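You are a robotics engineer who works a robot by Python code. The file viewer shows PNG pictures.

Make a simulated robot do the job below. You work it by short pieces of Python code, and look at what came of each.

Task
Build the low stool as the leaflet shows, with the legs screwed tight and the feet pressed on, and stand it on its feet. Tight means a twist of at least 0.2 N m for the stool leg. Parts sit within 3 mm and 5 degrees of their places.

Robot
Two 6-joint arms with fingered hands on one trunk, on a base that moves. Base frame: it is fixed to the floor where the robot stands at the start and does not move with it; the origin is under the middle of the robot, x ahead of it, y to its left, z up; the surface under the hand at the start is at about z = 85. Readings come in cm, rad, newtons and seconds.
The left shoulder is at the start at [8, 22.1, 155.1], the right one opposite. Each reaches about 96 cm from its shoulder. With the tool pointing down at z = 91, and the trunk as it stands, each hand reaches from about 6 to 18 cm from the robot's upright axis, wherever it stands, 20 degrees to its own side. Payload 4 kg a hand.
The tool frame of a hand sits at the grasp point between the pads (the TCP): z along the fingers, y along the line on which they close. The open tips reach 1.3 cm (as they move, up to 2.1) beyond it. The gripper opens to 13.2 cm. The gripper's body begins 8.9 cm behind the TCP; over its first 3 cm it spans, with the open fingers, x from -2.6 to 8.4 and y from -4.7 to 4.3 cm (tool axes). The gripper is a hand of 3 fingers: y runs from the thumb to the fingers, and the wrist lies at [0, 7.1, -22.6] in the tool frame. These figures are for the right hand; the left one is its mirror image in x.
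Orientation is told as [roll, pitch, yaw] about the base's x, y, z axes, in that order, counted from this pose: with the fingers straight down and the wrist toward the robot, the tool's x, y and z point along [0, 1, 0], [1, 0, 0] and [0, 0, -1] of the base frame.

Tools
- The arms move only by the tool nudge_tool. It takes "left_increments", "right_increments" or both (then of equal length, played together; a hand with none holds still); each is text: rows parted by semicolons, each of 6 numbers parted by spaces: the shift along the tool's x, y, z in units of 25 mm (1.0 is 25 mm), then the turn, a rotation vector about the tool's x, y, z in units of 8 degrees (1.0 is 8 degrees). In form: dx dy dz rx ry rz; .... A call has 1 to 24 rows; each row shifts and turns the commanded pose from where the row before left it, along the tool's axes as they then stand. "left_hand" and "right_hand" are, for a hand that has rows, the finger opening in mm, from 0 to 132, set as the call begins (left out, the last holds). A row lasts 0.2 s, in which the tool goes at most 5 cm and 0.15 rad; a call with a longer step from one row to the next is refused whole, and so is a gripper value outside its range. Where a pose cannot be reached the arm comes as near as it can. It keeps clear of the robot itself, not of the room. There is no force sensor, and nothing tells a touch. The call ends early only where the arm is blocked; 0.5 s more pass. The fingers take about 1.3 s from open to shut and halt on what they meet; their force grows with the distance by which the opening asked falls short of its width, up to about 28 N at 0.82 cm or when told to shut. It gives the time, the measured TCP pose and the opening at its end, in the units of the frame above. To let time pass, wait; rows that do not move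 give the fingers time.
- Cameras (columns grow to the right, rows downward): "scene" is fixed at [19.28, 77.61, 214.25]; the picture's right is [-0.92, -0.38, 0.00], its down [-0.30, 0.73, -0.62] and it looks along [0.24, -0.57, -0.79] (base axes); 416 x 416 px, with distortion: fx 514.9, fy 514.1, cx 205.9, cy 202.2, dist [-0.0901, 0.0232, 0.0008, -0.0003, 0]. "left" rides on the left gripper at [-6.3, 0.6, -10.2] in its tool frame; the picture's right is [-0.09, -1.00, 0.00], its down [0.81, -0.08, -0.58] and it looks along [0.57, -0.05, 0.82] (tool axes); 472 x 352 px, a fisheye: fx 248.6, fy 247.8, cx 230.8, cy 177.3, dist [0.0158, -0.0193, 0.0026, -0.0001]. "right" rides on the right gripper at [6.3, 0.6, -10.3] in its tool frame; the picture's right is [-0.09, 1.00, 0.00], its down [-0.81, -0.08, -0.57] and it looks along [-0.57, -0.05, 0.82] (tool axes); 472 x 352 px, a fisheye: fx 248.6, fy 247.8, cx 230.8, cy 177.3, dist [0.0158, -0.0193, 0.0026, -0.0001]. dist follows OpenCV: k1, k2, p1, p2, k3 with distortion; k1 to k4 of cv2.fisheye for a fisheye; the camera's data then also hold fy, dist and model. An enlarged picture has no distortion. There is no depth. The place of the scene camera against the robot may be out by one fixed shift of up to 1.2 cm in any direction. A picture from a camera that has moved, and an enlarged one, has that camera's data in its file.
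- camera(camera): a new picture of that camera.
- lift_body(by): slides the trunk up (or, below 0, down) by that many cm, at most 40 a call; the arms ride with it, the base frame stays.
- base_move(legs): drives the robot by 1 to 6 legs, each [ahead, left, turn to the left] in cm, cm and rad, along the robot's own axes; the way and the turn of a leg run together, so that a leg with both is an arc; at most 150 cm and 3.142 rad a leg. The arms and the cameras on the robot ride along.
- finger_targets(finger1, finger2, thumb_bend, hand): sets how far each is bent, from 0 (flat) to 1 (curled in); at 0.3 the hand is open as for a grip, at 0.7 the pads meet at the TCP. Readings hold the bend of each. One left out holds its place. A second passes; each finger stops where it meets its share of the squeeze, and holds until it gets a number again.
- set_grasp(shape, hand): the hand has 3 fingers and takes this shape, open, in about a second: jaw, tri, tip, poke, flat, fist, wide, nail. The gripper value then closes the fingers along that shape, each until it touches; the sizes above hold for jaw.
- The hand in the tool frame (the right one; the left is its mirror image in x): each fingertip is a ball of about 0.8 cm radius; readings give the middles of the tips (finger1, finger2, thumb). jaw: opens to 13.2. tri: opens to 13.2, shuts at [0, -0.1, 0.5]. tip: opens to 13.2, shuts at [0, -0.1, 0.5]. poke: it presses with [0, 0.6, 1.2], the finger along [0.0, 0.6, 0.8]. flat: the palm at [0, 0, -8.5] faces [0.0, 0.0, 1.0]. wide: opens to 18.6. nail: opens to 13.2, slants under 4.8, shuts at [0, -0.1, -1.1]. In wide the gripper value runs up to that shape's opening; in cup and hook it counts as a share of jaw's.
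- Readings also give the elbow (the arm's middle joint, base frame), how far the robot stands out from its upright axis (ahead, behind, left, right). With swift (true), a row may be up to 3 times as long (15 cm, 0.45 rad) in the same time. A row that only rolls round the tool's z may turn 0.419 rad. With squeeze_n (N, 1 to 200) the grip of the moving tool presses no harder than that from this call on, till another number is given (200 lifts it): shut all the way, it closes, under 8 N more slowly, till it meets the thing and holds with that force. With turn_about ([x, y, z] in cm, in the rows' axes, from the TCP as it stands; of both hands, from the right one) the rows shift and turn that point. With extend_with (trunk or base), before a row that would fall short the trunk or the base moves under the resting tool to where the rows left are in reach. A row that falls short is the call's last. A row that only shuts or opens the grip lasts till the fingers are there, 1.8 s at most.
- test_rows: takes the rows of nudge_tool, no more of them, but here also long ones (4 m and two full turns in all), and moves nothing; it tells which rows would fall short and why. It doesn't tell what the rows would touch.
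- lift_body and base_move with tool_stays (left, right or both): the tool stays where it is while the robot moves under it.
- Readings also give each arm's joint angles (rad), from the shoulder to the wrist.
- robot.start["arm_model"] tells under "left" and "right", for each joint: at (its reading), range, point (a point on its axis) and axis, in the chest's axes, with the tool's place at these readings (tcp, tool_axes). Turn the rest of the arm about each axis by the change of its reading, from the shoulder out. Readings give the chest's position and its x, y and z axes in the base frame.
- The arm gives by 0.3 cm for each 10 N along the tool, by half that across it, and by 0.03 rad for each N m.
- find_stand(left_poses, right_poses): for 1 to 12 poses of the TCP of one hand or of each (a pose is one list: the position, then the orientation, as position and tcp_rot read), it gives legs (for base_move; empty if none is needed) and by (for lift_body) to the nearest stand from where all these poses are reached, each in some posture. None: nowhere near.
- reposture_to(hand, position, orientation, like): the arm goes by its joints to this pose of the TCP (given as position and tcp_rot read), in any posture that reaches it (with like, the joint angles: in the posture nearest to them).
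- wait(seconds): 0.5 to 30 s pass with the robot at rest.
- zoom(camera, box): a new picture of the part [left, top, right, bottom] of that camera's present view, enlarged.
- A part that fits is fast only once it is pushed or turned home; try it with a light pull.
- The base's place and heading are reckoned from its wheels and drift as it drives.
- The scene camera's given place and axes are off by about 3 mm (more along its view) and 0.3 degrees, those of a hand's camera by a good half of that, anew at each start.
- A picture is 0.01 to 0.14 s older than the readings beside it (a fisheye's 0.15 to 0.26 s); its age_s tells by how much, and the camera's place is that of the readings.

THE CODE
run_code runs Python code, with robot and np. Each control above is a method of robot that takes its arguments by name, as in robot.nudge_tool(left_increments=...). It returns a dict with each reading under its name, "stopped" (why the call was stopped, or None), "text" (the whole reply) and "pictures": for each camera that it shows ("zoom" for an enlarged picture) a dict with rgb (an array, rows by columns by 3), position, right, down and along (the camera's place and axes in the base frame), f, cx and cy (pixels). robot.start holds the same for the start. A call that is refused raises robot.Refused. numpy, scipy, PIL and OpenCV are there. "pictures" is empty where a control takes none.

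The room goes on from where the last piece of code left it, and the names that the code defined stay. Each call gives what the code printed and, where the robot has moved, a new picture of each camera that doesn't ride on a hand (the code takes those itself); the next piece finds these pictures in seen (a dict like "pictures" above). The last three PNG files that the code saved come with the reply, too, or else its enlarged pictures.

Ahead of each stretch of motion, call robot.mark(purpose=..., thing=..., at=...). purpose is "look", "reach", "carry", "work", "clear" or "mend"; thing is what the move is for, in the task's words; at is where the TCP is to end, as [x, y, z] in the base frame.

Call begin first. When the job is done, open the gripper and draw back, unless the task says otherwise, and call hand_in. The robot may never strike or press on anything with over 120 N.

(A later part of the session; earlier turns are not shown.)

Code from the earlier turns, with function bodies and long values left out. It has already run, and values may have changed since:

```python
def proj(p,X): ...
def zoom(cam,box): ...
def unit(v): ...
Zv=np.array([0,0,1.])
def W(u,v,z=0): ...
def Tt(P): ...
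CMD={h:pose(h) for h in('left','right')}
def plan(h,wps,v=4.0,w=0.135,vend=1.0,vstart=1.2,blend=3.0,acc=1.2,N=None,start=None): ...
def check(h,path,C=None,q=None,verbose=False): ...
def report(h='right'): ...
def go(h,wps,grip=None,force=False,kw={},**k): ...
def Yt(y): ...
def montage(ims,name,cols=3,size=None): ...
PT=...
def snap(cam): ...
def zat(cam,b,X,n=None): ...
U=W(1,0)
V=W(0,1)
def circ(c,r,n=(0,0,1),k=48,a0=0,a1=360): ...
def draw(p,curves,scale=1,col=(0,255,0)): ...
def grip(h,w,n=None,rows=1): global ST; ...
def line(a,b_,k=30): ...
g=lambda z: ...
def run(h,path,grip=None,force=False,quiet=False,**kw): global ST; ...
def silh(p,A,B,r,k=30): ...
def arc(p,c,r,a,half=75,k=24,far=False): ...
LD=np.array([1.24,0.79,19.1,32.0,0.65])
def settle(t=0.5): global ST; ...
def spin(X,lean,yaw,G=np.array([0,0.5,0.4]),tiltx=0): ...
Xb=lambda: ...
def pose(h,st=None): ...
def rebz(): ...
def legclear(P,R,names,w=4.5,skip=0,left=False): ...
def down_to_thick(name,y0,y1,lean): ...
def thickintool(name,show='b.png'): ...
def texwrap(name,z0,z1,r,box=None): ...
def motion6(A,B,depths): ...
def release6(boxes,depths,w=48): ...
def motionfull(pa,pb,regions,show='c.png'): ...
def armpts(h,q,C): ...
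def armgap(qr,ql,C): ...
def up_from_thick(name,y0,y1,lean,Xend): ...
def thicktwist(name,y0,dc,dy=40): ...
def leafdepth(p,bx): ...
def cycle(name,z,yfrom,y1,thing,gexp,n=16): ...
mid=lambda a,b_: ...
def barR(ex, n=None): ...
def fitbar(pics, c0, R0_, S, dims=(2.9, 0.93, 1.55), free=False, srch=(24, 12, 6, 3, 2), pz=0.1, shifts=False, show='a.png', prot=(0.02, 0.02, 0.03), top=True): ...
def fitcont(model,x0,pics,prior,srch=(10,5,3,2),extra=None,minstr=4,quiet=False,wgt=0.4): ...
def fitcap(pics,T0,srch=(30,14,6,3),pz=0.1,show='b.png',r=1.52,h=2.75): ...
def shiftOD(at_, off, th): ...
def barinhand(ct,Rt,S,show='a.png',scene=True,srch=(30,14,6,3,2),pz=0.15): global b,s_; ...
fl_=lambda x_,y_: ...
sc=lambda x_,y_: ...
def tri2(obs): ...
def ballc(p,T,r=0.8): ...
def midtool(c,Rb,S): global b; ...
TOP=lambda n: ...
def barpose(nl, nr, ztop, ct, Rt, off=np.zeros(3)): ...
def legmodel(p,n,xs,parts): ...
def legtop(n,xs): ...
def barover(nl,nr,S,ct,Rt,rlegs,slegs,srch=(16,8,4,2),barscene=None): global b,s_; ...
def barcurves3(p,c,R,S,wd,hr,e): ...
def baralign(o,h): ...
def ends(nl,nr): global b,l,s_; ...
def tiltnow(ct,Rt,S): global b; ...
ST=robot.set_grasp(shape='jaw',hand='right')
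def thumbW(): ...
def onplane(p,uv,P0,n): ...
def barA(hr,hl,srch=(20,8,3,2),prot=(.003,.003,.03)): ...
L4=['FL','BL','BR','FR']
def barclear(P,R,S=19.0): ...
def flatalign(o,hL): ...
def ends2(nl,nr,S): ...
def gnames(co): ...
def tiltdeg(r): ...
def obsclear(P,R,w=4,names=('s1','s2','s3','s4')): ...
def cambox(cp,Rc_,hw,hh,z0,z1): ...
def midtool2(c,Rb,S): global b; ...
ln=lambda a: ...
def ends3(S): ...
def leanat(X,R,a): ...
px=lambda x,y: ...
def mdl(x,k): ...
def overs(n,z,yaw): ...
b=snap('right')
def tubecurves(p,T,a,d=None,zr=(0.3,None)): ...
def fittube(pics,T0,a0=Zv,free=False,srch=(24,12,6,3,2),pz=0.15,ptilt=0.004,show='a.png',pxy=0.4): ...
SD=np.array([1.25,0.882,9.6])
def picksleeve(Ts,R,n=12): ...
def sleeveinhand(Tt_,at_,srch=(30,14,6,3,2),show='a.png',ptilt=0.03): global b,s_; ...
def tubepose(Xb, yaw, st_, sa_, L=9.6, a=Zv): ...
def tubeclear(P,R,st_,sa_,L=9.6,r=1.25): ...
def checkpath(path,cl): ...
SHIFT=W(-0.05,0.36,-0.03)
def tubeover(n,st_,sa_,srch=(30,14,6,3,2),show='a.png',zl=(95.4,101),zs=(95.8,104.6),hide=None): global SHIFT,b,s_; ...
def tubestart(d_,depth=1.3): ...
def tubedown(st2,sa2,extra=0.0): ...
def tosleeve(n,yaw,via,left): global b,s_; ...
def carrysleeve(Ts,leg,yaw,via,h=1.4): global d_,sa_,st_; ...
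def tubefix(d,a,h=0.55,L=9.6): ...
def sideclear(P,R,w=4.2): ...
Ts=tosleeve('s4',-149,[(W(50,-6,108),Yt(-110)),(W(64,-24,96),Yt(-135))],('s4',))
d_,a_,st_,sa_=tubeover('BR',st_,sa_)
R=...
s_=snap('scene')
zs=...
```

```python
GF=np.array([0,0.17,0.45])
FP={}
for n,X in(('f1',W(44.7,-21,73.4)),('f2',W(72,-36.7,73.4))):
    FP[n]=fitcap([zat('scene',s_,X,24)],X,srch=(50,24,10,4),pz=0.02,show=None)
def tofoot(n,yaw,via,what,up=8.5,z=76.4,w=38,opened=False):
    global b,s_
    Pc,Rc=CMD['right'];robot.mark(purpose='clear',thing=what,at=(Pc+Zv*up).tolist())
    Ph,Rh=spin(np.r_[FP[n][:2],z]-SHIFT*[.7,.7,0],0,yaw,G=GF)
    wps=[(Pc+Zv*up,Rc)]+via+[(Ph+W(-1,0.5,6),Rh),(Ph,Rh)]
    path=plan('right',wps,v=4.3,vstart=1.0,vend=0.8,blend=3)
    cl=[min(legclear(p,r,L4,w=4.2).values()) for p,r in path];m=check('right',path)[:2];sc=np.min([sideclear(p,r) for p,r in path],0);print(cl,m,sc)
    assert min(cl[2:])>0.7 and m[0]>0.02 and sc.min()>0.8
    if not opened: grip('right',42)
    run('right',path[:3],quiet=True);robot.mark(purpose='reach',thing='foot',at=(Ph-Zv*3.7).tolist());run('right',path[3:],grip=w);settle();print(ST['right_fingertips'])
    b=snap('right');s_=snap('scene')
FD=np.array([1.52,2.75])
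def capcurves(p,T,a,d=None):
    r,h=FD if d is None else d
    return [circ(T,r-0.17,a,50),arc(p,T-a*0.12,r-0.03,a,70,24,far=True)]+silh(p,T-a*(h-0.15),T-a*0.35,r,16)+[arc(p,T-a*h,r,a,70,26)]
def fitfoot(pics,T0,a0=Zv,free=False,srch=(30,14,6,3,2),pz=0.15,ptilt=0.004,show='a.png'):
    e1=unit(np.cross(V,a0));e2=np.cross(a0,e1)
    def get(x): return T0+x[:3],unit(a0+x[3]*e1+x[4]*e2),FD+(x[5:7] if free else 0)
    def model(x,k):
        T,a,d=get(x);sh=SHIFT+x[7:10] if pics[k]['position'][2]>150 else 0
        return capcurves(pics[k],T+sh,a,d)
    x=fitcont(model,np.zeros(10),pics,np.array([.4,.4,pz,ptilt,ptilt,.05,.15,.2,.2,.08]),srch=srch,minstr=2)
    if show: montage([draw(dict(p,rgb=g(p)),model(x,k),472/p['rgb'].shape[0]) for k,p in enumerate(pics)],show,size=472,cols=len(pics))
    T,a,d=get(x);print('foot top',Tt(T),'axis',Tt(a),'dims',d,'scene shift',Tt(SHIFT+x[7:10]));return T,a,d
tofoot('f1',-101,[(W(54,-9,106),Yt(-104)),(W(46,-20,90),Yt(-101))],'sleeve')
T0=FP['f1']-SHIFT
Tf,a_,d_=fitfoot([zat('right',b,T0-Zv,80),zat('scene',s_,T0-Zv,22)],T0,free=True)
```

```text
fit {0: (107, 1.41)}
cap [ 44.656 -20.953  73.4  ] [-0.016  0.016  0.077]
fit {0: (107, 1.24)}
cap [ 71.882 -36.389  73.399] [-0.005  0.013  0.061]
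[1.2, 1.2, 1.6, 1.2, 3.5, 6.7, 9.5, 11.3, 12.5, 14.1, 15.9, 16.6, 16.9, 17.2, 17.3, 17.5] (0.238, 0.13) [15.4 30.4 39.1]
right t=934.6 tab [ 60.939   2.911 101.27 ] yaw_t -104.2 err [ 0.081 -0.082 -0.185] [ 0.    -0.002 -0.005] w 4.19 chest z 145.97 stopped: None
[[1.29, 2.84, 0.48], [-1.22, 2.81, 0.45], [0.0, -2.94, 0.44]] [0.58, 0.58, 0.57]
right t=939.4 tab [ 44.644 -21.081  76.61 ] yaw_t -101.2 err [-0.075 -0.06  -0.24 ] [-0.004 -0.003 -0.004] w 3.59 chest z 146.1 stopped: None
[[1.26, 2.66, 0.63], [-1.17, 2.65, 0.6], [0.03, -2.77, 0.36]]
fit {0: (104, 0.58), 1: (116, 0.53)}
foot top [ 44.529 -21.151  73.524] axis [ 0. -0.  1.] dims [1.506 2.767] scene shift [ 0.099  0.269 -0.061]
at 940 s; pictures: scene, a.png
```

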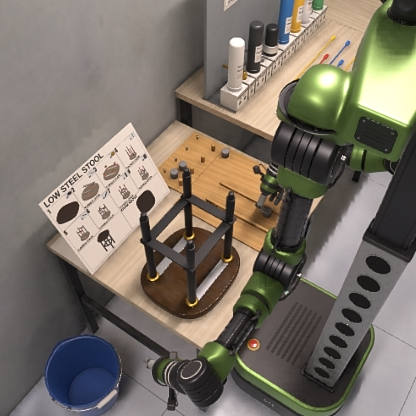

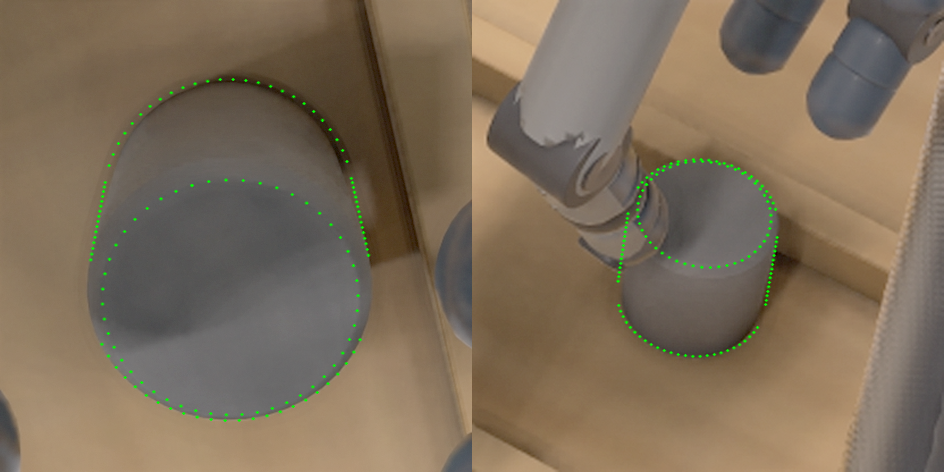

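```python
FD=np.array([1.505,2.77])
def pickfoot(Tf,depth,n=12,off=0.0):
    Pc,R=CMD['right'];e=pose('right')[0]-Pc
    Pg=Tf-Zv*depth-R@(GF+[0,off,0])-e*[.5,.5,.6]
    go('right',[(Pg+Zv*2.5,R),(Pg,R)],v=1.2,vstart=0.7,vend=0.4,acc=0.4,blend=0.5,kw=dict(quiet=True));print(ST['right_fingertips'])
    grip('right',0,n);return Pg
def footinhand(ft,fa,srch=(30,14,6,3,2),show='a.png',ptilt=0.03):
    global b,s_
    P,R=pose('right');b=snap('right');s_=snap('scene');T0=P+R@ft;a0=R@fa
    T,a,_=fitfoot([zat('right',b,T0-a0*1.0,100),zat('scene',s_,T0-a0*1.2,24)],T0,a0,srch=srch,pz=0.25,ptilt=ptilt,show=show)
    print('in tool',R.T@(T-P),R.T@a);return R.T@(T-P),R.T@a
Pg=pickfoot(Tf,0.68,off=0.1);Rc=CMD['right'][1]
robot.mark(purpose='carry',thing='foot',at=np.r_[PT['FR'][:2],106.8].tolist())
go('right',[(Pg+Zv*3.5,Rc)],v=1.2,vstart=0.5,vend=0.8,acc=0.4);settle();print(ST['right_fingertips'])
ft_,fa_=footinhand(np.array([0,0.2,-0.3]),np.array([0,0,-1.]))
l=snap('left');P,R=pose('right');montage([g(zat('left',l,P,40))[::-1,::-1],g(zat('right',b,P,170))],'b.png',size=520,cols=2)
```

```text
[[1.26, 2.66, 0.63], [-1.24, 2.69, 0.47], [0.03, -2.77, 0.36]]
right t=942.4 tab [ 44.725 -20.705  73.46 ] yaw_t -101.2 err [0.123 0.175 0.01 ] [-0.004 -0.003 -0.004] w 2.16 chest z 146.1 stopped: None
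[[1.2, 1.9, 0.48], [-1.22, 1.9, 0.52], [0.0, -1.82, 0.38]] [0.63, 0.64, 0.63]
right t=943.7 tab [ 44.657 -20.904  76.73 ] yaw_t -101.2 err [ 0.054 -0.025 -0.22 ] [-0.004 -0.003 -0.004] w 2.14 chest z 146.1 stopped: None
[[1.2, 1.9, 0.48], [-1.22, 1.9, 0.52], [0.0, -1.82, 0.38]]
fit {0: (90, 0.63), 1: (118, 0.67)}
foot top [ 44.509 -21.211  77.008] axis [-0.006 -0.015  1.   ] dims [1.505 2.77 ] scene shift [-0.002  0.259 -0.063]
in tool [-0.116  0.333 -0.277] [ 0.001  0.019 -1.   ]
at 944 s; pictures: scene, a.png, b.png
```

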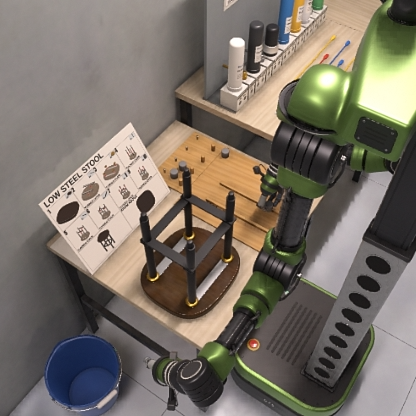

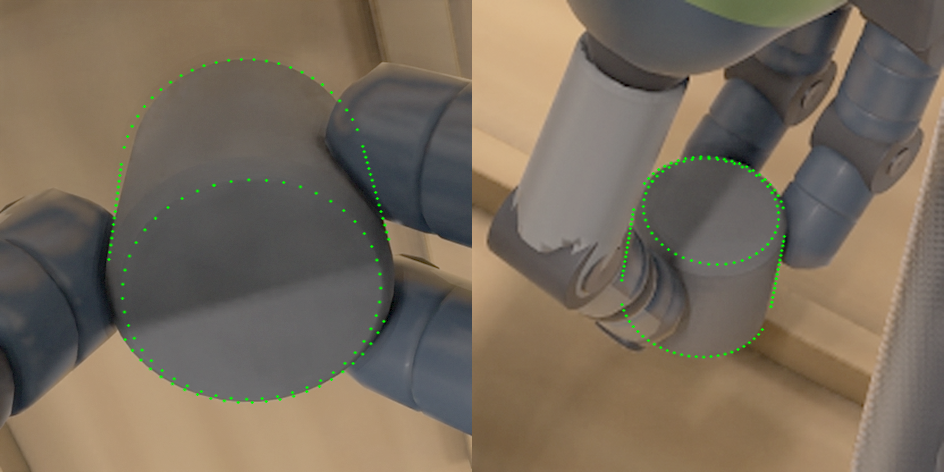

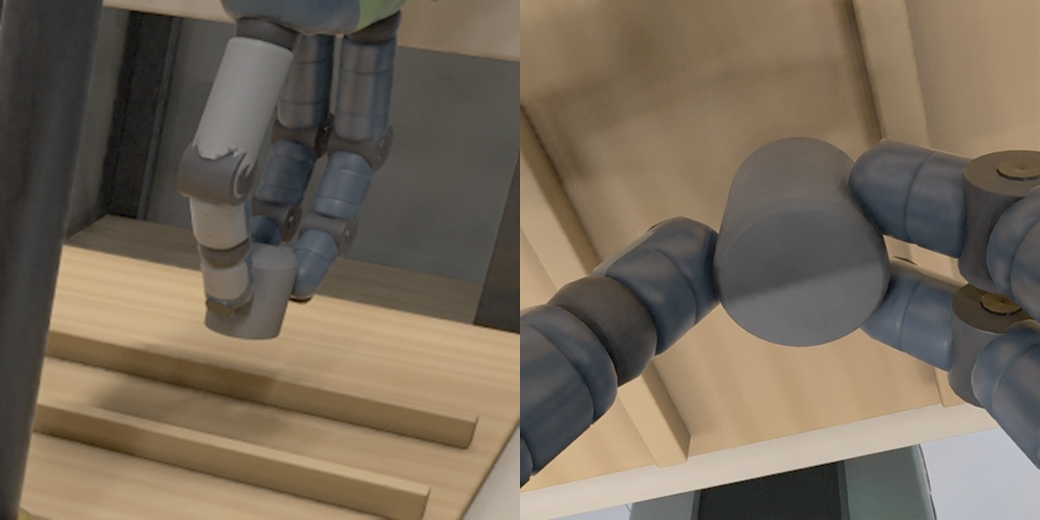

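```python
def footover(n,ft,fa,srch=(30,14,6,3,2),show='a.png',tip=True):
    global b,s_,SHIFT
    P,R=pose('right');b=snap('right');s_=snap('scene');T0=P+R@ft;a0=R@fa;e1=unit(np.cross(V,a0));e2=np.cross(a0,e1);Lt=LTIP[n]-SHIFT*[1,1,0]
    pics=[zat('right',b,T0-a0,100),zat('right',b,Lt-Zv*2,50),zat('scene',s_,T0-a0*1.3,24),zat('scene',s_,Lt-Zv*2.2,24)]
    def get(x): return T0+x[:3],unit(a0+x[3]*e1+x[4]*e2),Lt+x[5]*U+x[6]*V+x[7]*Zv
    def model(x,k):
        T,a,Lq=get(x);p=pics[k];sh=SHIFT+x[8:11] if k>=2 else 0
        if k in(0,2): return capcurves(p,T+sh,a)
        Lq=Lq+sh;Sq=Lq+x[11]*U+x[12]*V-Zv*(2.08+x[13])
        cs=silh(p,Lq-Zv*1.9,Lq-Zv*0.3,LD[1],14)+silh(p,Sq-Zv*4,Sq-Zv*0.2,SD[0],20)+[arc(p,Sq,SD[0]-0.02,Zv,100,30),arc(p,Lq-Zv*2.08,LD[1],Zv,70,16)]
        if k==3 and tip: cs+=[arc(p,Lq-Zv*0.1,LD[1]-0.06,Zv,70,20,far=True)]
        return cs
    x=fitcont(model,np.zeros(14),pics,np.array([.15,.15,.15,.015,.015,.3,.3,.08,.3,.3,.1,.05,.05,.05]),srch=srch,minstr=2)
    if show: montage([draw(dict(p,rgb=g(p)),model(x,k),400/p['rgb'].shape[0]) for k,p in enumerate(pics)],show,size=400,cols=4)
    T,a,Lq=get(x);d=T-a*FD[1]-Lq;SHIFT=SHIFT+x[8:11]
    print('bottom-tip',Tt(d),'axis',Tt(a),'leg vs scene place',Tt(Lq+SHIFT-TOP(n)),'scene',Tt(SHIFT),'sleeve',x[11:],'in tool',R.T@(T-P),R.T@a)
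    return d,a,R.T@(T-P),R.T@a
LTIP={n:TOP(n)+W(0.06,-0.1,0) for n in L4}
def carryfoot(leg,yaw,via,first,ft,fa,h=3.5):
    Pc,Rc=CMD['right'];Pv,Rv=tubepose(LTIP[leg]+Zv*h-SHIFT*[1,1,0],yaw,ft,fa,L=FD[1])
    ap=unit((Pv-via[-1][0])*[1,1,0])
    wps=[(Pc+Zv*first,Rc)]+via+[(Pv-ap*3.5-Zv*0.3,Rv),(Pv,Rv)]
    path=plan('right',wps,v=4.2,vstart=0.8,vend=0.7,acc=0.8,blend=3.5)
    c_,m=checkpath(path,lambda p,r:tubeclear(p,r,ft,fa,L=2.8,r=1.5));sc=np.min([sideclear(p,r) for p,r in path],0);assert c_.min()>1.5 and m>0.02 and sc.min()>0.8
    run('right',path);settle();print(ST['right_fingertips'])
carryfoot('FR',-101,[(W(46,-13,101),Yt(-102))],6,ft_,fa_)
d_,a_,ft_,fa_=footover('FR',ft_,fa_)
```

```text
clear [3.6 3.1] (0.137, 0.13) 15
right t=948.1 tab [ 46.312   3.45  112.04 ] yaw_t -101.0 err [ 0.216  0.3   -0.247] [ 0.006 -0.001 -0.001] w 2.16 chest z 146.07 stopped: None
[[1.2, 1.9, 0.48], [-1.23, 1.77, 0.45], [0.0, -1.82, 0.38]]
fit {0: (73, 0.52), 1: (108, 0.27), 2: (121, 0.65), 3: (128, 0.38)}
bottom-tip [0.2   0.18  3.413] axis [ 0.009 -0.007  1.   ] leg vs scene place [ 0.109 -0.163 -0.085] scene [ 0.026  0.147 -0.039] sleeve [0.015 0.005 0.039] in tool [-0.006  0.275 -0.402] [ 0.011  0.018 -1.   ]
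at 949 s; pictures: scene, a.png
```

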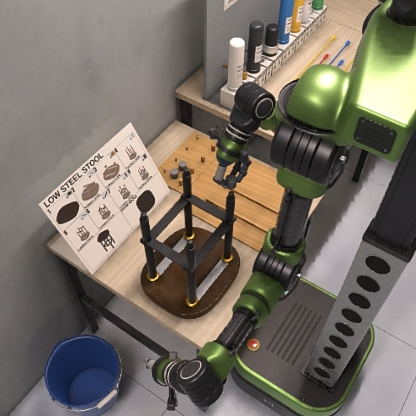

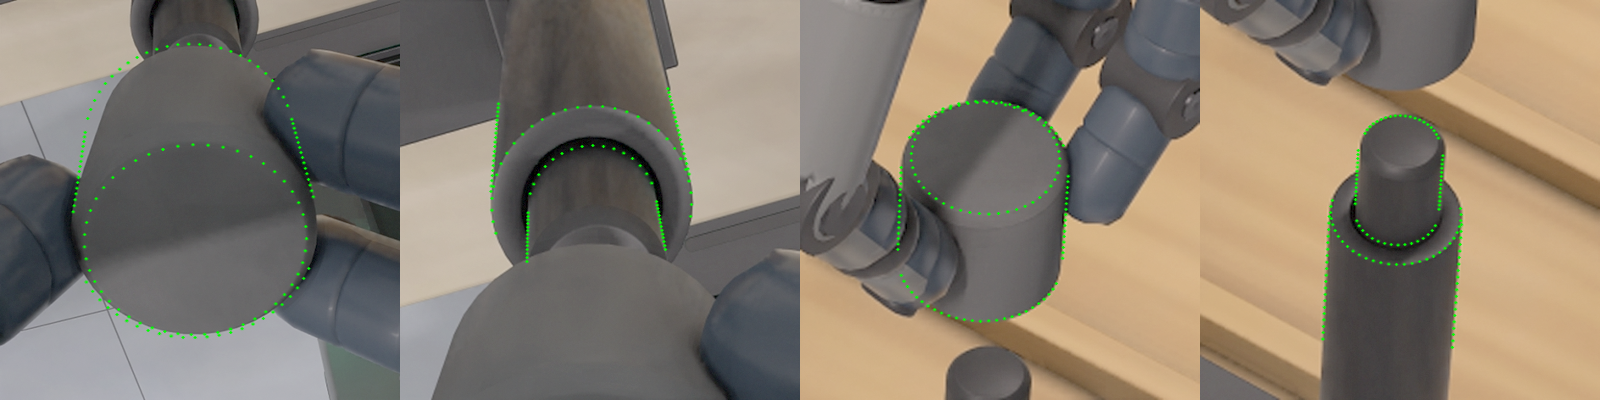

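```python
FD=np.array([1.52,2.85,1.35])
def capcurves(p,T,a,d=None):
    r,h,rb=FD if d is None else d
    v=p['position']-(T-a*h/2);hv=v@a;v=v-a*hv;dd=np.linalg.norm(v);v/=dd;w=np.cross(a,v);sl=(r-rb)/h
    cs_=((r+rb)/2+sl*hv)/dd;sn=np.sqrt(1-cs_**2);rr=lambda t:r-sl*t
    sil=[line(T-a*0.4+rr(0.4)*(v*cs_+s*w*sn),T-a*(h-0.15)+rr(h-0.15)*(v*cs_+s*w*sn),16) for s in(1,-1)]
    return [circ(T,r-0.17,a,50),arc(p,T-a*0.12,r-0.04,a,75,30,far=True)]+sil+[arc(p,T-a*h,rb,a,np.degrees(np.arccos(cs_))*0.9,26)]
def fitfoot(pics,T0,a0=Zv,free=False,srch=(30,14,6,3,2),pz=0.15,ptilt=0.004,show='a.png'):
    e1=unit(np.cross(V,a0));e2=np.cross(a0,e1)
    def get(x): return T0+x[:3],unit(a0+x[3]*e1+x[4]*e2),FD+(x[5:8] if free else 0)
    def model(x,k):
        T,a,d=get(x);sh=SHIFT+x[8:11] if pics[k]['position'][2]>150 else 0
        return capcurves(pics[k],T+sh,a,d)[(1 if pics[k]['position'][2]<150 else 0):]
    x=fitcont(model,np.zeros(11),pics,np.array([.4,.4,pz,ptilt,ptilt,.05,.2,.1,.2,.2,.08]),srch=srch,minstr=2)
    if show: montage([draw(dict(p,rgb=g(p)),model(x,k),472/p['rgb'].shape[0]) for k,p in enumerate(pics)],show,size=472,cols=len(pics))
    T,a,d=get(x);print('foot top',Tt(T),'axis',Tt(a),'dims',d,'scene shift',Tt(SHIFT+x[8:11]));return T,a,d
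P,R=pose('right');T0=P+R@ft_;a0=R@fa_
T_,a_,dF=fitfoot([zat('right',b,T0-a0*1.0,100),zat('scene',s_,T0-a0*1.2,20)],T0,a0,free=True,ptilt=0.015)
```

```text
fit {0: (76, 0.35), 1: (119, 0.4)}
foot top [ 46.156   3.092 112.354] axis [0.017 0.002 1.   ] dims [1.567 2.933 1.357] scene shift [-0.034  0.144 -0.039]
at 949 s; pictures: a.png
```

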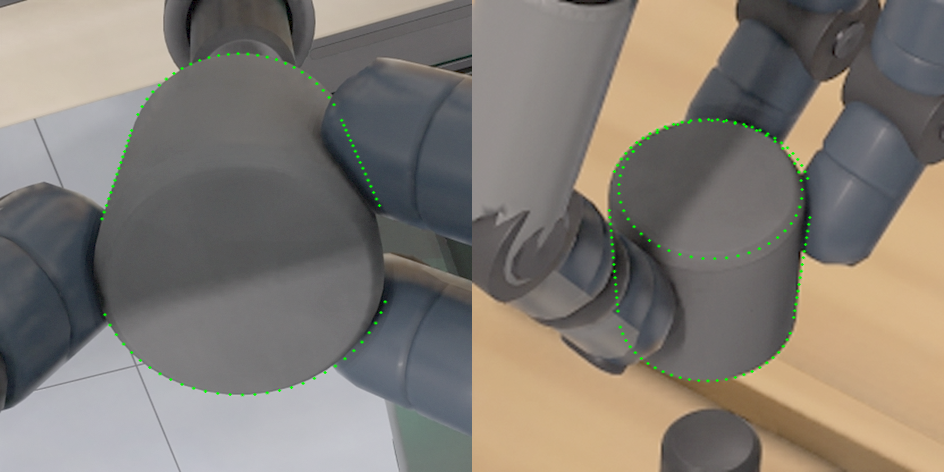

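```python
FD=np.array([1.56,2.92,1.355]);ft_,fa_=R.T@(T_-P),R.T@a_
_cc=capcurves
def capcurves(p,T,a,d=None):
    cs=_cc(p,T,a,d)
    if p['position'][2]<150: cs[0]=cs[0][:3]*1.0
    return cs
d_,a_,ft_,fa_=footover('FR',ft_,fa_,srch=(14,6,3,2))
```

```text
fit {0: (72, 0.27), 1: (113, 0.49), 2: (120, 0.69), 3: (121, 0.36)}
bottom-tip [0.207 0.116 3.113] axis [0.018 0.002 1.   ] leg vs scene place [ 0.069 -0.158 -0.021] scene [ 0.001  0.147 -0.027] sleeve [ 0.054 -0.004  0.009] in tool [ 0.02   0.303 -0.305] [ 0.018  0.008 -1.   ]
at 949 s; pictures: a.png
```

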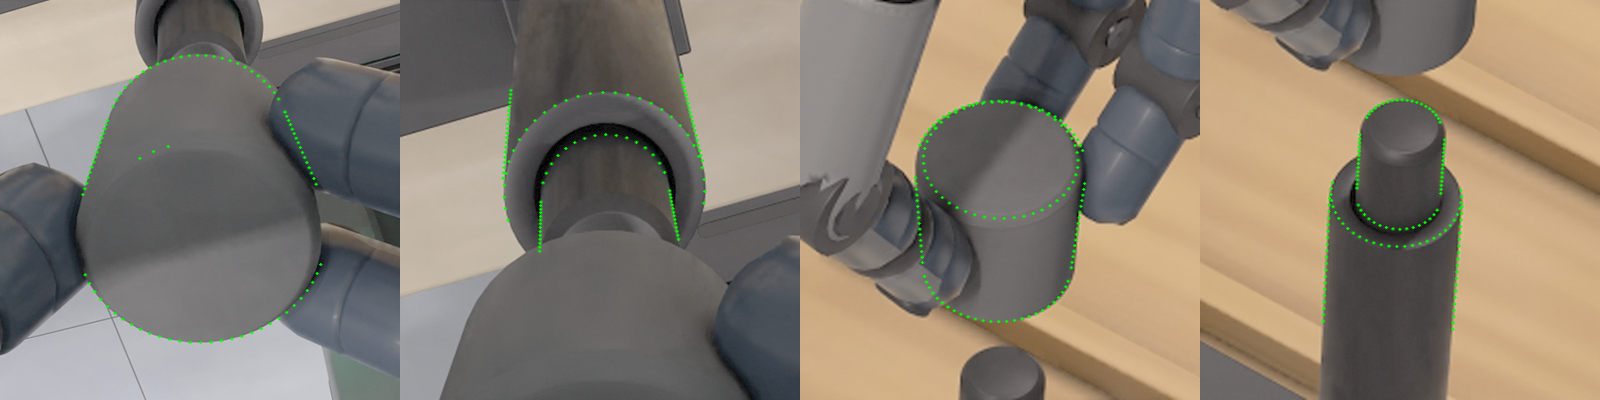

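```python
def footnear(n,ft,fa,show='a.png',srch=(16,8,4,2),hmax=None):
    # the foot hides the tip: use the sleeve and the leg's stump
    global b,s_,SHIFT
    P,R=pose('right');b=snap('right');s_=snap('scene');T0=P+R@ft;a0=R@fa;e1=unit(np.cross(V,a0));e2=np.cross(a0,e1);Lt=LTIP[n]-SHIFT*[1,1,0];zb=T0[2]-FD[1]
    pics=[zat('right',b,T0-a0,100),zat('right',b,Lt-Zv*7,60),zat('scene',s_,T0-a0*1.3,24),zat('scene',s_,Lt-Zv*6,34)]
    def get(x): return T0+x[:3],unit(a0+x[3]*e1+x[4]*e2),Lt+x[5]*U+x[6]*V
    def model(x,k):
        T,a,Lq=get(x);p=pics[k];sh=SHIFT+x[7:10] if k>=2 else 0
        if k in(0,2): return capcurves(p,T+sh,a)
        Sq=Lq+sh+SLV[n];f=lambda z:np.r_[Sq[:2],z]
        if k==1: return silh(p,f(95.2),f(max(zb-4.2,97)),SD[0],20)+[arc(p,f(94.62),SD[0],Zv,70,20)]
        return silh(p,f(95.2),f(min(zb-2.2,103.9)),SD[0],30)
    x=fitcont(model,np.zeros(10),pics,np.array([.1,.1,.2,.02,.02,.3,.3,.3,.3,.1]),srch=srch,minstr=2)
    if show: montage([draw(dict(p,rgb=g(p)),model(x,k),400/p['rgb'].shape[0]) for k,p in enumerate(pics)],show,size=400,cols=4)
    T,a,Lq=get(x);d=T-a*FD[1]-Lq;SHIFT=SHIFT+x[7:10]
    print('bottom-tip',Tt(d),'axis',Tt(a),'leg vs scene place',Tt(Lq+SHIFT-TOP(n)),'scene',Tt(SHIFT),'in tool',R.T@(T-P),R.T@a)
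    return d,a,R.T@(T-P),R.T@a
SLV={n:np.zeros(3) for n in L4};SLV['FR']=W(0.04,0,0)
Pc,Rc=CMD['right']
go('right',[(Pc-d_*[1,1,0]-Zv*1.0,Rc),(Pc-d_+Zv*0.5,Rc)],v=0.9,vstart=0.6,vend=0.3,acc=0.4,blend=0.4);settle()
d_,a_,ft_,fa_=footnear('FR',ft_,fa_)
l=snap('left');montage([g(zat('left',l,TOP('FR'),40))[::-1,::-1],g(zat('scene',s_,TOP('FR'),24))],'b.png',size=520,cols=2)
```

```text
right t=949.9 tab [ 45.839   3.131 109.49 ] yaw_t -101.0 err [-0.05   0.096 -0.183] [ 0.006 -0.001 -0.001] w 2.16 chest z 146.07 stopped: None
fit {0: (75, 0.35), 1: (59, 0.26), 2: (119, 0.57), 3: (60, 0.25)}
bottom-tip [-0.094 -0.035  0.514] axis [0.014 0.002 1.   ] leg vs scene place [ 0.099 -0.166 -0.022] scene [ 0.115  0.222 -0.022] in tool [-0.038  0.286 -0.23 ] [ 0.014  0.008 -1.   ]
at 950 s; pictures: scene, a.png, b.png
```

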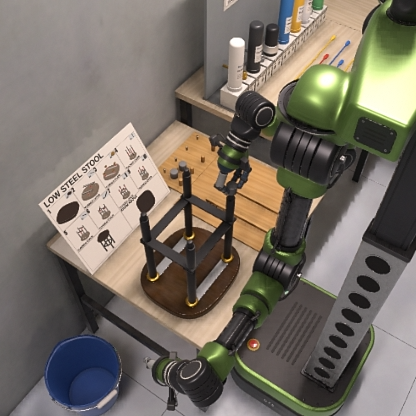

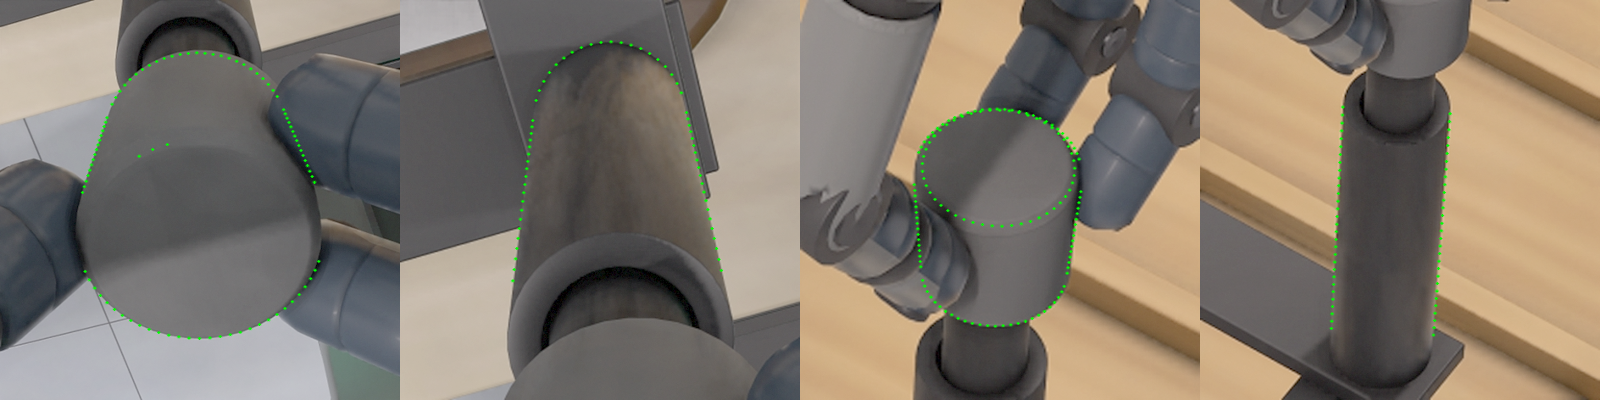

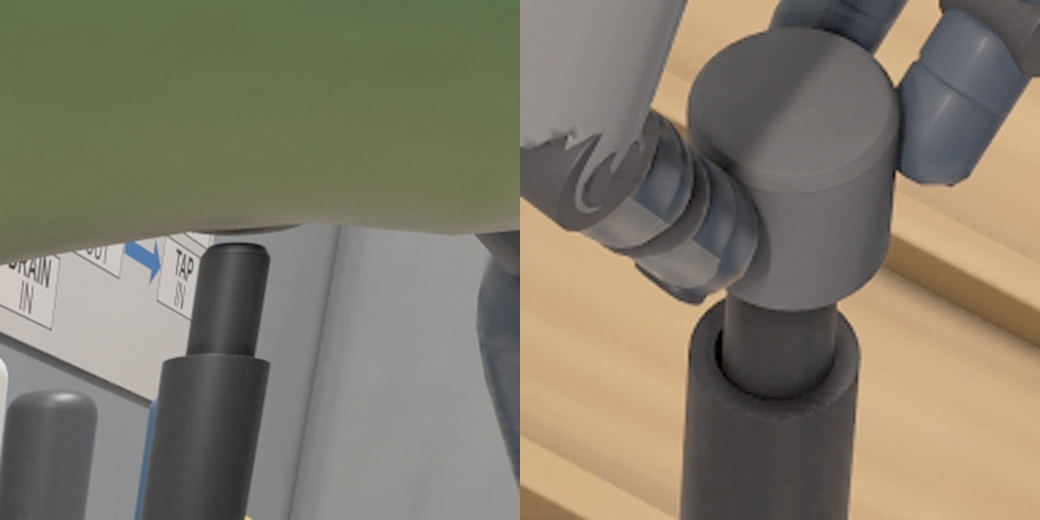

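```python
Pc,Rc=CMD['right'];P1=Pc+W(0.07,0.03,0)
run('right',[(P1-Zv*z,Rc) for z in(0.15,0.35,0.6,0.9,1.2)]);settle();print(ST['right_fingertips']);report()
d_,a_,ft2,fa2=footnear('FR',ft_,fa_)
def footpics(n,name='b.png'):
    global l
    l=snap('left');montage([g(zat('left',l,TOP(n)-Zv,40))[::-1,::-1],g(zat('scene',s_,TOP(n)-Zv,24))],name,size=520,cols=2)
footpics('FR')
```

```text
right t=952.0 tab [ 46.066   3.079 108.33 ] yaw_t -101.0 err [ 0.107  0.014 -0.143] [ 0.006 -0.001 -0.001] w 2.19 chest z 146.07 stopped: None
[[1.2, 1.9, 0.48], [-1.23, 1.77, 0.45], [0.0, -1.82, 0.38]]
right t=952.5 tab [ 46.066   3.079 108.34 ] yaw_t -101.0 err [ 0.107  0.014 -0.133] [ 0.006 -0.001 -0.001] w 2.19 chest z 146.07 stopped: None
fit {0: (82, 0.52), 1: (58, 0.25), 2: (118, 0.74), 3: (60, 0.25)}
bottom-tip [ 0.009 -0.019 -0.622] axis [-0.009 -0.012  1.   ] leg vs scene place [ 0.088 -0.145 -0.02 ] scene [-0.065  0.283 -0.02 ] in tool [-0.062  0.297 -0.254] [-0.006  0.027 -1.   ]
at 953 s; pictures: scene, a.png, b.png
```

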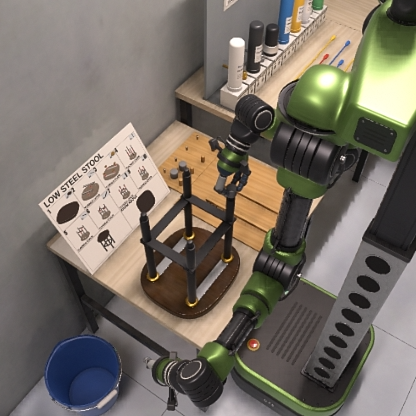

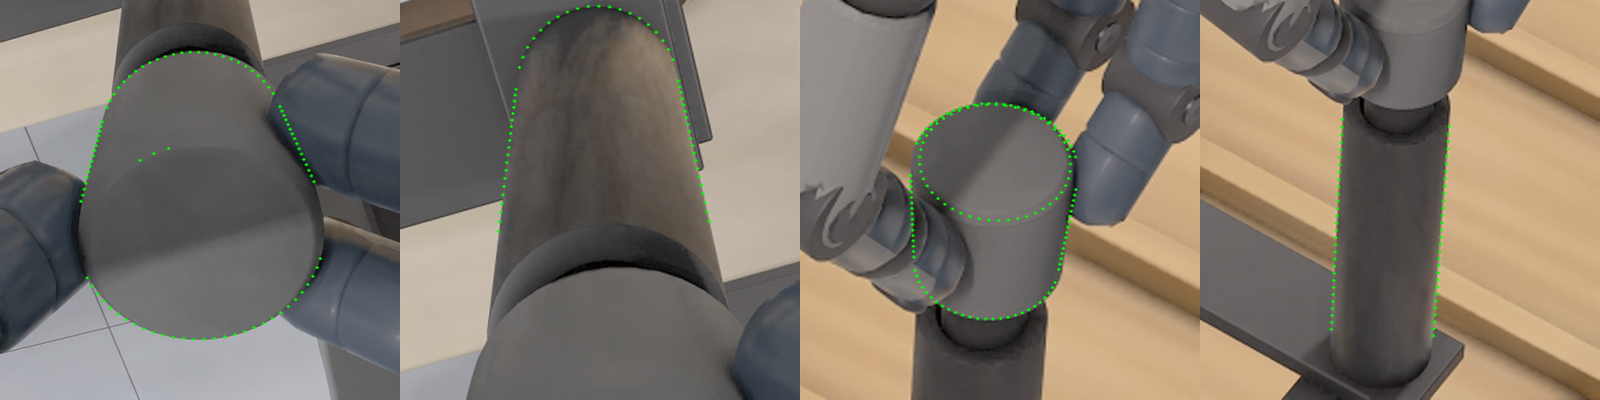

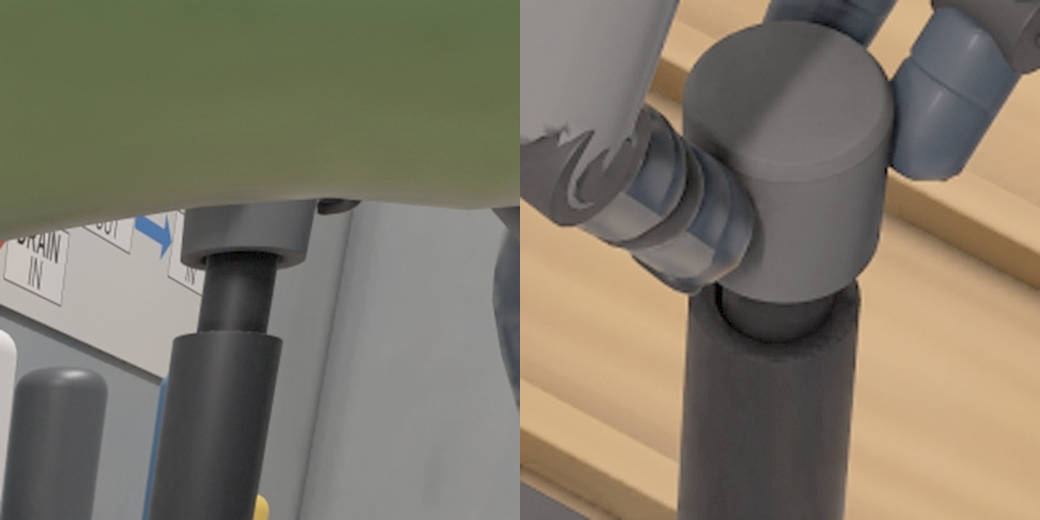

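```python
robot.mark(purpose='work',thing='foot: press it on',at=(CMD['right'][0]-Zv*1.5).tolist())
grip('right',0,24)
Pc,Rc=CMD['right']
run('right',[(Pc-Zv*z,Rc) for z in(0.3,0.6,0.9)]);settle();print(ST['right_fingertips']);report()
d_,a_,ft2,fa2=footnear('FR',ft2,fa2);footpics('FR')
```

```text
right t=953.0 tab [ 46.064   3.088 108.32 ] yaw_t -101.0 err [ 0.105  0.024 -0.153] [ 0.006 -0.001 -0.001] w 2.25 chest z 146.07 stopped: None
[[1.2, 1.9, 0.48], [-1.27, 1.66, 0.52], [0.04, -1.94, 0.3]] [0.64, 0.64, 0.63]
right t=954.2 tab [ 46.027   3.162 107.41 ] yaw_t -101.0 err [ 0.068  0.098 -0.163] [ 0.007 -0.    -0.001] w 2.28 chest z 146.07 stopped: None
[[1.2, 1.9, 0.48], [-1.27, 1.66, 0.52], [-0.12, -1.81, 0.3]]
right t=954.7 tab [ 46.025   3.172 107.4  ] yaw_t -101.0 err [ 0.066  0.107 -0.173] [ 0.007 -0.    -0.001] w 2.28 chest z 146.07 stopped: None
fit {0: (81, 0.35), 1: (60, 0.27), 2: (118, 0.83), 3: (60, 0.25)}
bottom-tip [-0.007 -0.02  -1.426] axis [-0.017 -0.018  1.   ] leg vs scene place [ 0.134 -0.22   0.004] scene [-0.028  0.105  0.004] in tool [-0.049  0.303 -0.389] [-0.013  0.033 -0.999]
at 955 s; pictures: scene, a.png, b.png
```

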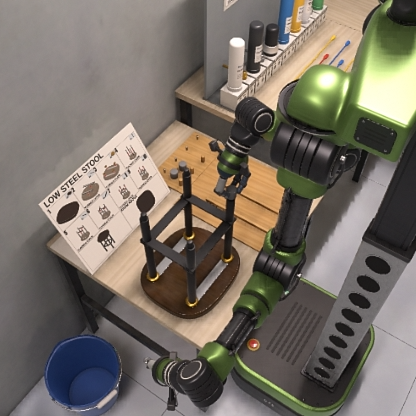

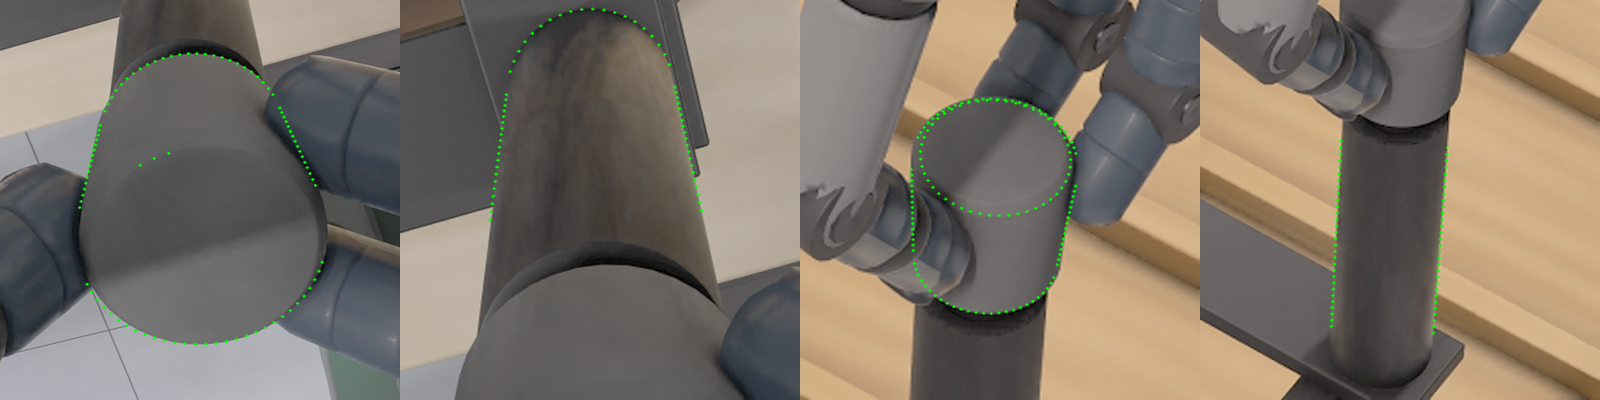

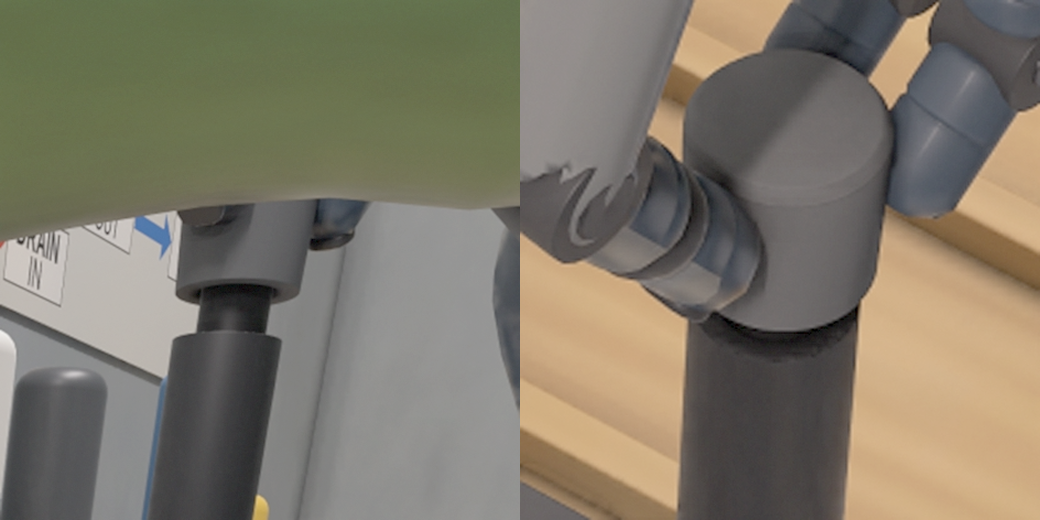

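```python
Pc,Rc=CMD['right']
run('right',[(Pc-Zv*z,Rc) for z in(0.3,0.6,0.9)]);settle();print(ST['right_fingertips']);report()
d_,a_,ft2,fa2=footnear('FR',ft2,fa2);footpics('FR')
z=zat('left',l,TOP('FR')-Zv,40);f_=lambda z_:np.r_[PT['FR'][:2],z_]
print([proj(z,f_(z_)).round(1)*520/z['rgb'].shape[0] for z_ in(104.2,105.2,106.2)],[proj(z,f_(104.2)+U*u).round(1)*520/z['rgb'].shape[0] for u in(0,1)])
```

```text
right t=955.9 tab [ 45.899   3.278 106.72 ] yaw_t -101.2 err [-0.06   0.213  0.047] [ 0.004 -0.004 -0.003] w 2.25 chest z 146.13 stopped: None
[[1.21, 1.85, 0.44], [-1.25, 1.75, 0.44], [-0.12, -1.81, 0.3]]
right t=956.4 tab [ 45.907   3.289 106.69 ] yaw_t -101.0 err [-0.052  0.225  0.017] [ 0.003 -0.001  0.   ] w 2.29 chest z 146.12 stopped: None
fit {0: (80, 0.49), 1: (58, 0.22), 2: (114, 0.57), 3: (60, 0.25)}
bottom-tip [-0.018  0.065 -2.112] axis [-0.025 -0.017  1.   ] leg vs scene place [ 0.094 -0.146  0.012] scene [0.018 0.176 0.012] in tool [-0.047  0.33  -0.411] [-0.021  0.037 -0.999]
[array([289.525, 175.39 ]), array([281.483, 228.051]), array([273.11 , 281.703])] [array([289.525, 175.39 ]), array([331.72 , 173.737])]
at 956 s; pictures: scene, a.png, b.png
```

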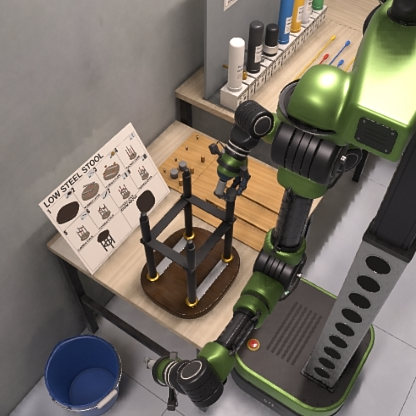

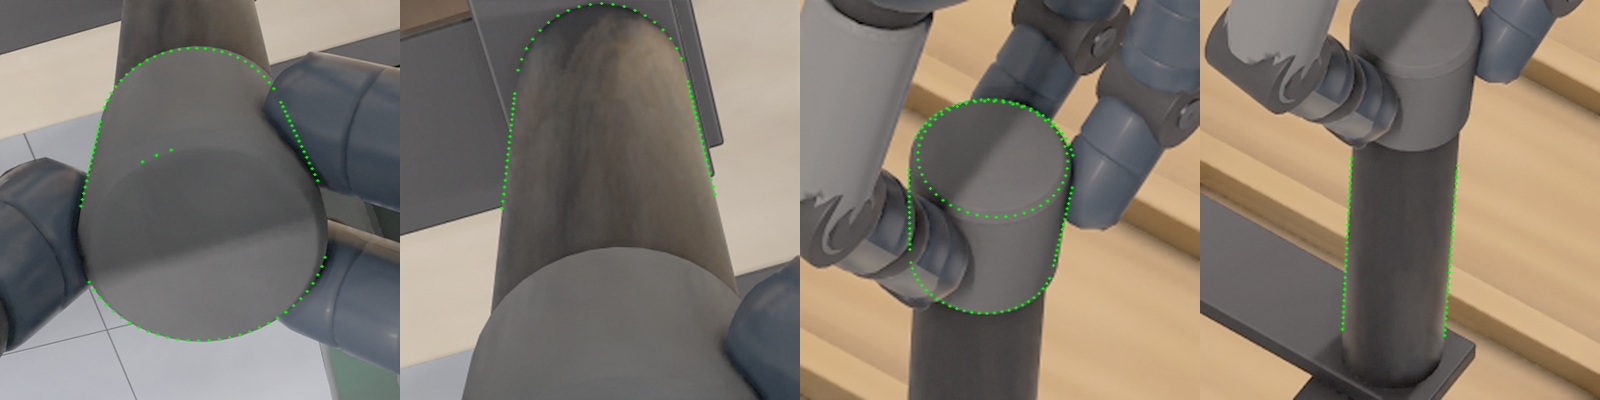

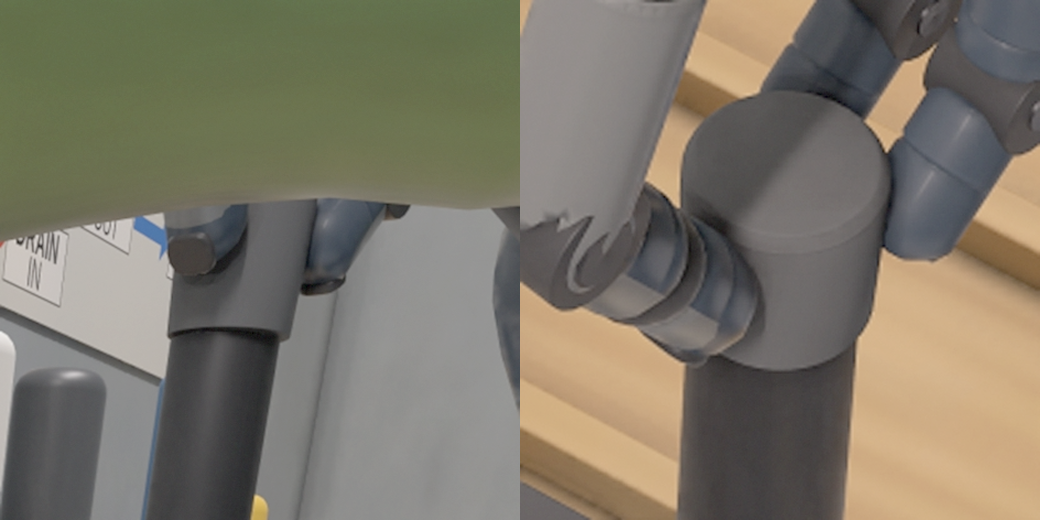

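```python
Pc,Rc=CMD['right'];Pn=Pc.copy()
run('right',[(Pc-Zv*z,Rc) for z in(0.35,0.7,1.05,1.05)]);settle();print(ST['right_fingertips']);report()
d_,a_,ft2,fa2=footnear('FR',ft2,fa2);footpics('FR')
```

```text
right t=957.3 tab [ 45.969   3.242 106.5  ] yaw_t -101.0 err [0.01  0.177 0.877] [ 0.005 -0.004  0.   ] w 2.36 chest z 146.12 stopped: None
[[1.15, 1.82, 0.37], [-1.25, 1.75, 0.44], [-0.03, -1.69, 0.32]]
right t=957.8 tab [ 45.971   3.232 106.49 ] yaw_t -101.0 err [0.012 0.167 0.867] [ 0.005 -0.004  0.   ] w 2.4 chest z 146.09 stopped: None
fit {0: (82, 0.53), 1: (48, 0.05), 2: (114, 0.71), 3: (60, 0.24)}
bottom-tip [-0.012  0.061 -2.135] axis [-0.034 -0.011  0.999] leg vs scene place [ 0.104 -0.162  0.016] scene [-0.061  0.235  0.016] in tool [-0.038  0.335 -0.589] [-0.027  0.03  -0.999]
at 958 s; pictures: scene, a.png, b.png
```

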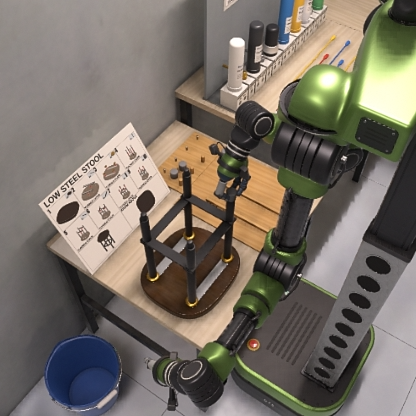

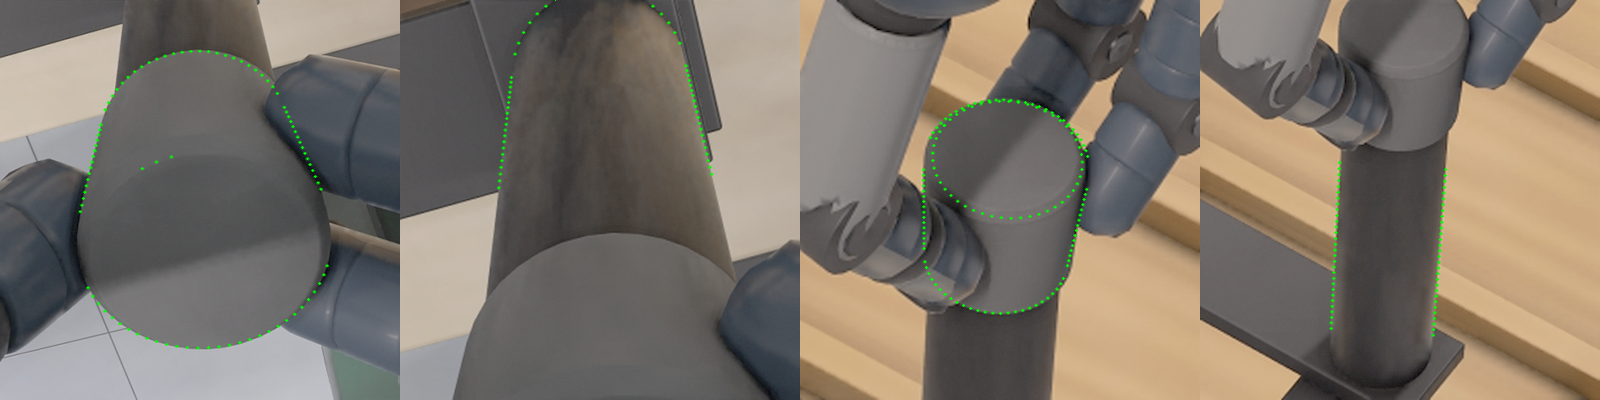

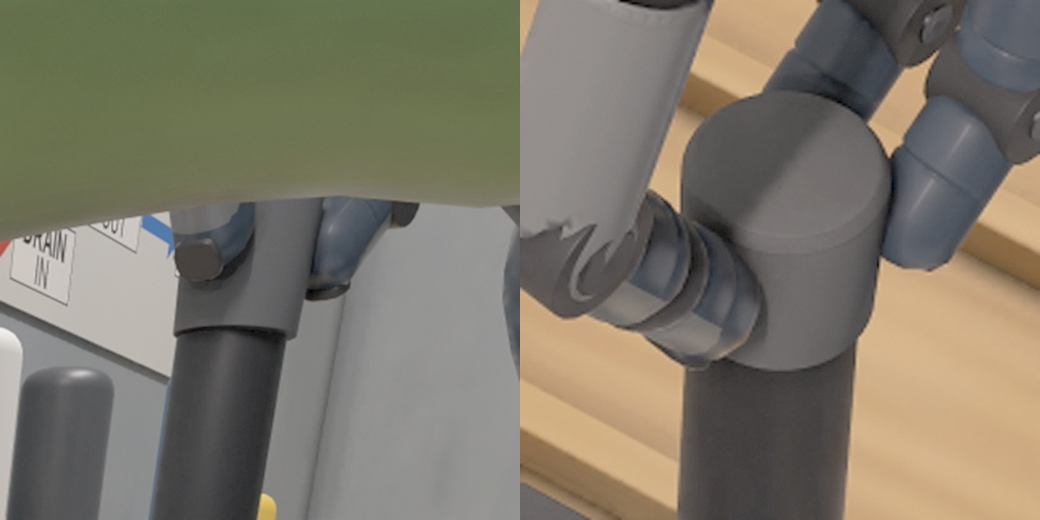

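```python
Pc,Rc=CMD['right']
run('right',[(Pc+Zv*z,Rc) for z in(0.6,1.1)]);settle();report()
d_,a_,ft2,fa2=footnear('FR',ft2,fa2,show=None)
Pc,Rc=CMD['right']
run('right',[(Pc+Zv*z,Rc) for z in(0.25,0.45)]);settle();print(ST['right_fingertips']);report()
d_,a_,ft2,fa2=footnear('FR',ft2,fa2);footpics('FR')
```

```text
right t=958.6 tab [ 45.982   3.275 106.61 ] yaw_t -101.0 err [ 0.023  0.21  -0.113] [-0.    -0.001  0.   ] w 2.36 chest z 145.89 stopped: None
right t=959.1 tab [ 45.984   3.265 106.63 ] yaw_t -101.0 err [ 0.025  0.201 -0.093] [-0.    -0.001  0.   ] w 2.3 chest z 145.92 stopped: None
fit {0: (81, 0.43), 1: (52, 0.22), 2: (121, 0.62), 3: (60, 0.27)}
bottom-tip [-0.01   0.041 -2.094] axis [-0.032 -0.011  0.999] leg vs scene place [ 0.078 -0.115  0.027] scene [-0.115  0.24   0.027] in tool [-0.015  0.343 -0.488] [-0.027  0.036 -0.999]
right t=959.8 tab [ 45.967   3.2   106.69 ] yaw_t -101.0 err [ 0.009  0.136 -0.483] [-0.002  0.001  0.   ] w 2.26 chest z 146.09 stopped: None
[[1.17, 1.91, 0.57], [-1.24, 1.73, 0.54], [0.05, -1.77, 0.32]]
right t=960.3 tab [ 45.97    3.191 106.7  ] yaw_t -101.0 err [ 0.011  0.126 -0.473] [-0.002  0.001  0.   ] w 2.22 chest z 146.1 stopped: None
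fit {0: (81, 0.47), 1: (57, 0.2), 2: (119, 0.62), 3: (60, 0.28)}
bottom-tip [-0.005  0.045 -2.102] axis [-0.032 -0.011  0.999] leg vs scene place [ 0.081 -0.121  0.035] scene [-0.085  0.295  0.035] in tool [-0.027  0.327 -0.409] [-0.029  0.038 -0.999]
at 960 s; pictures: scene, a.png, b.png
```

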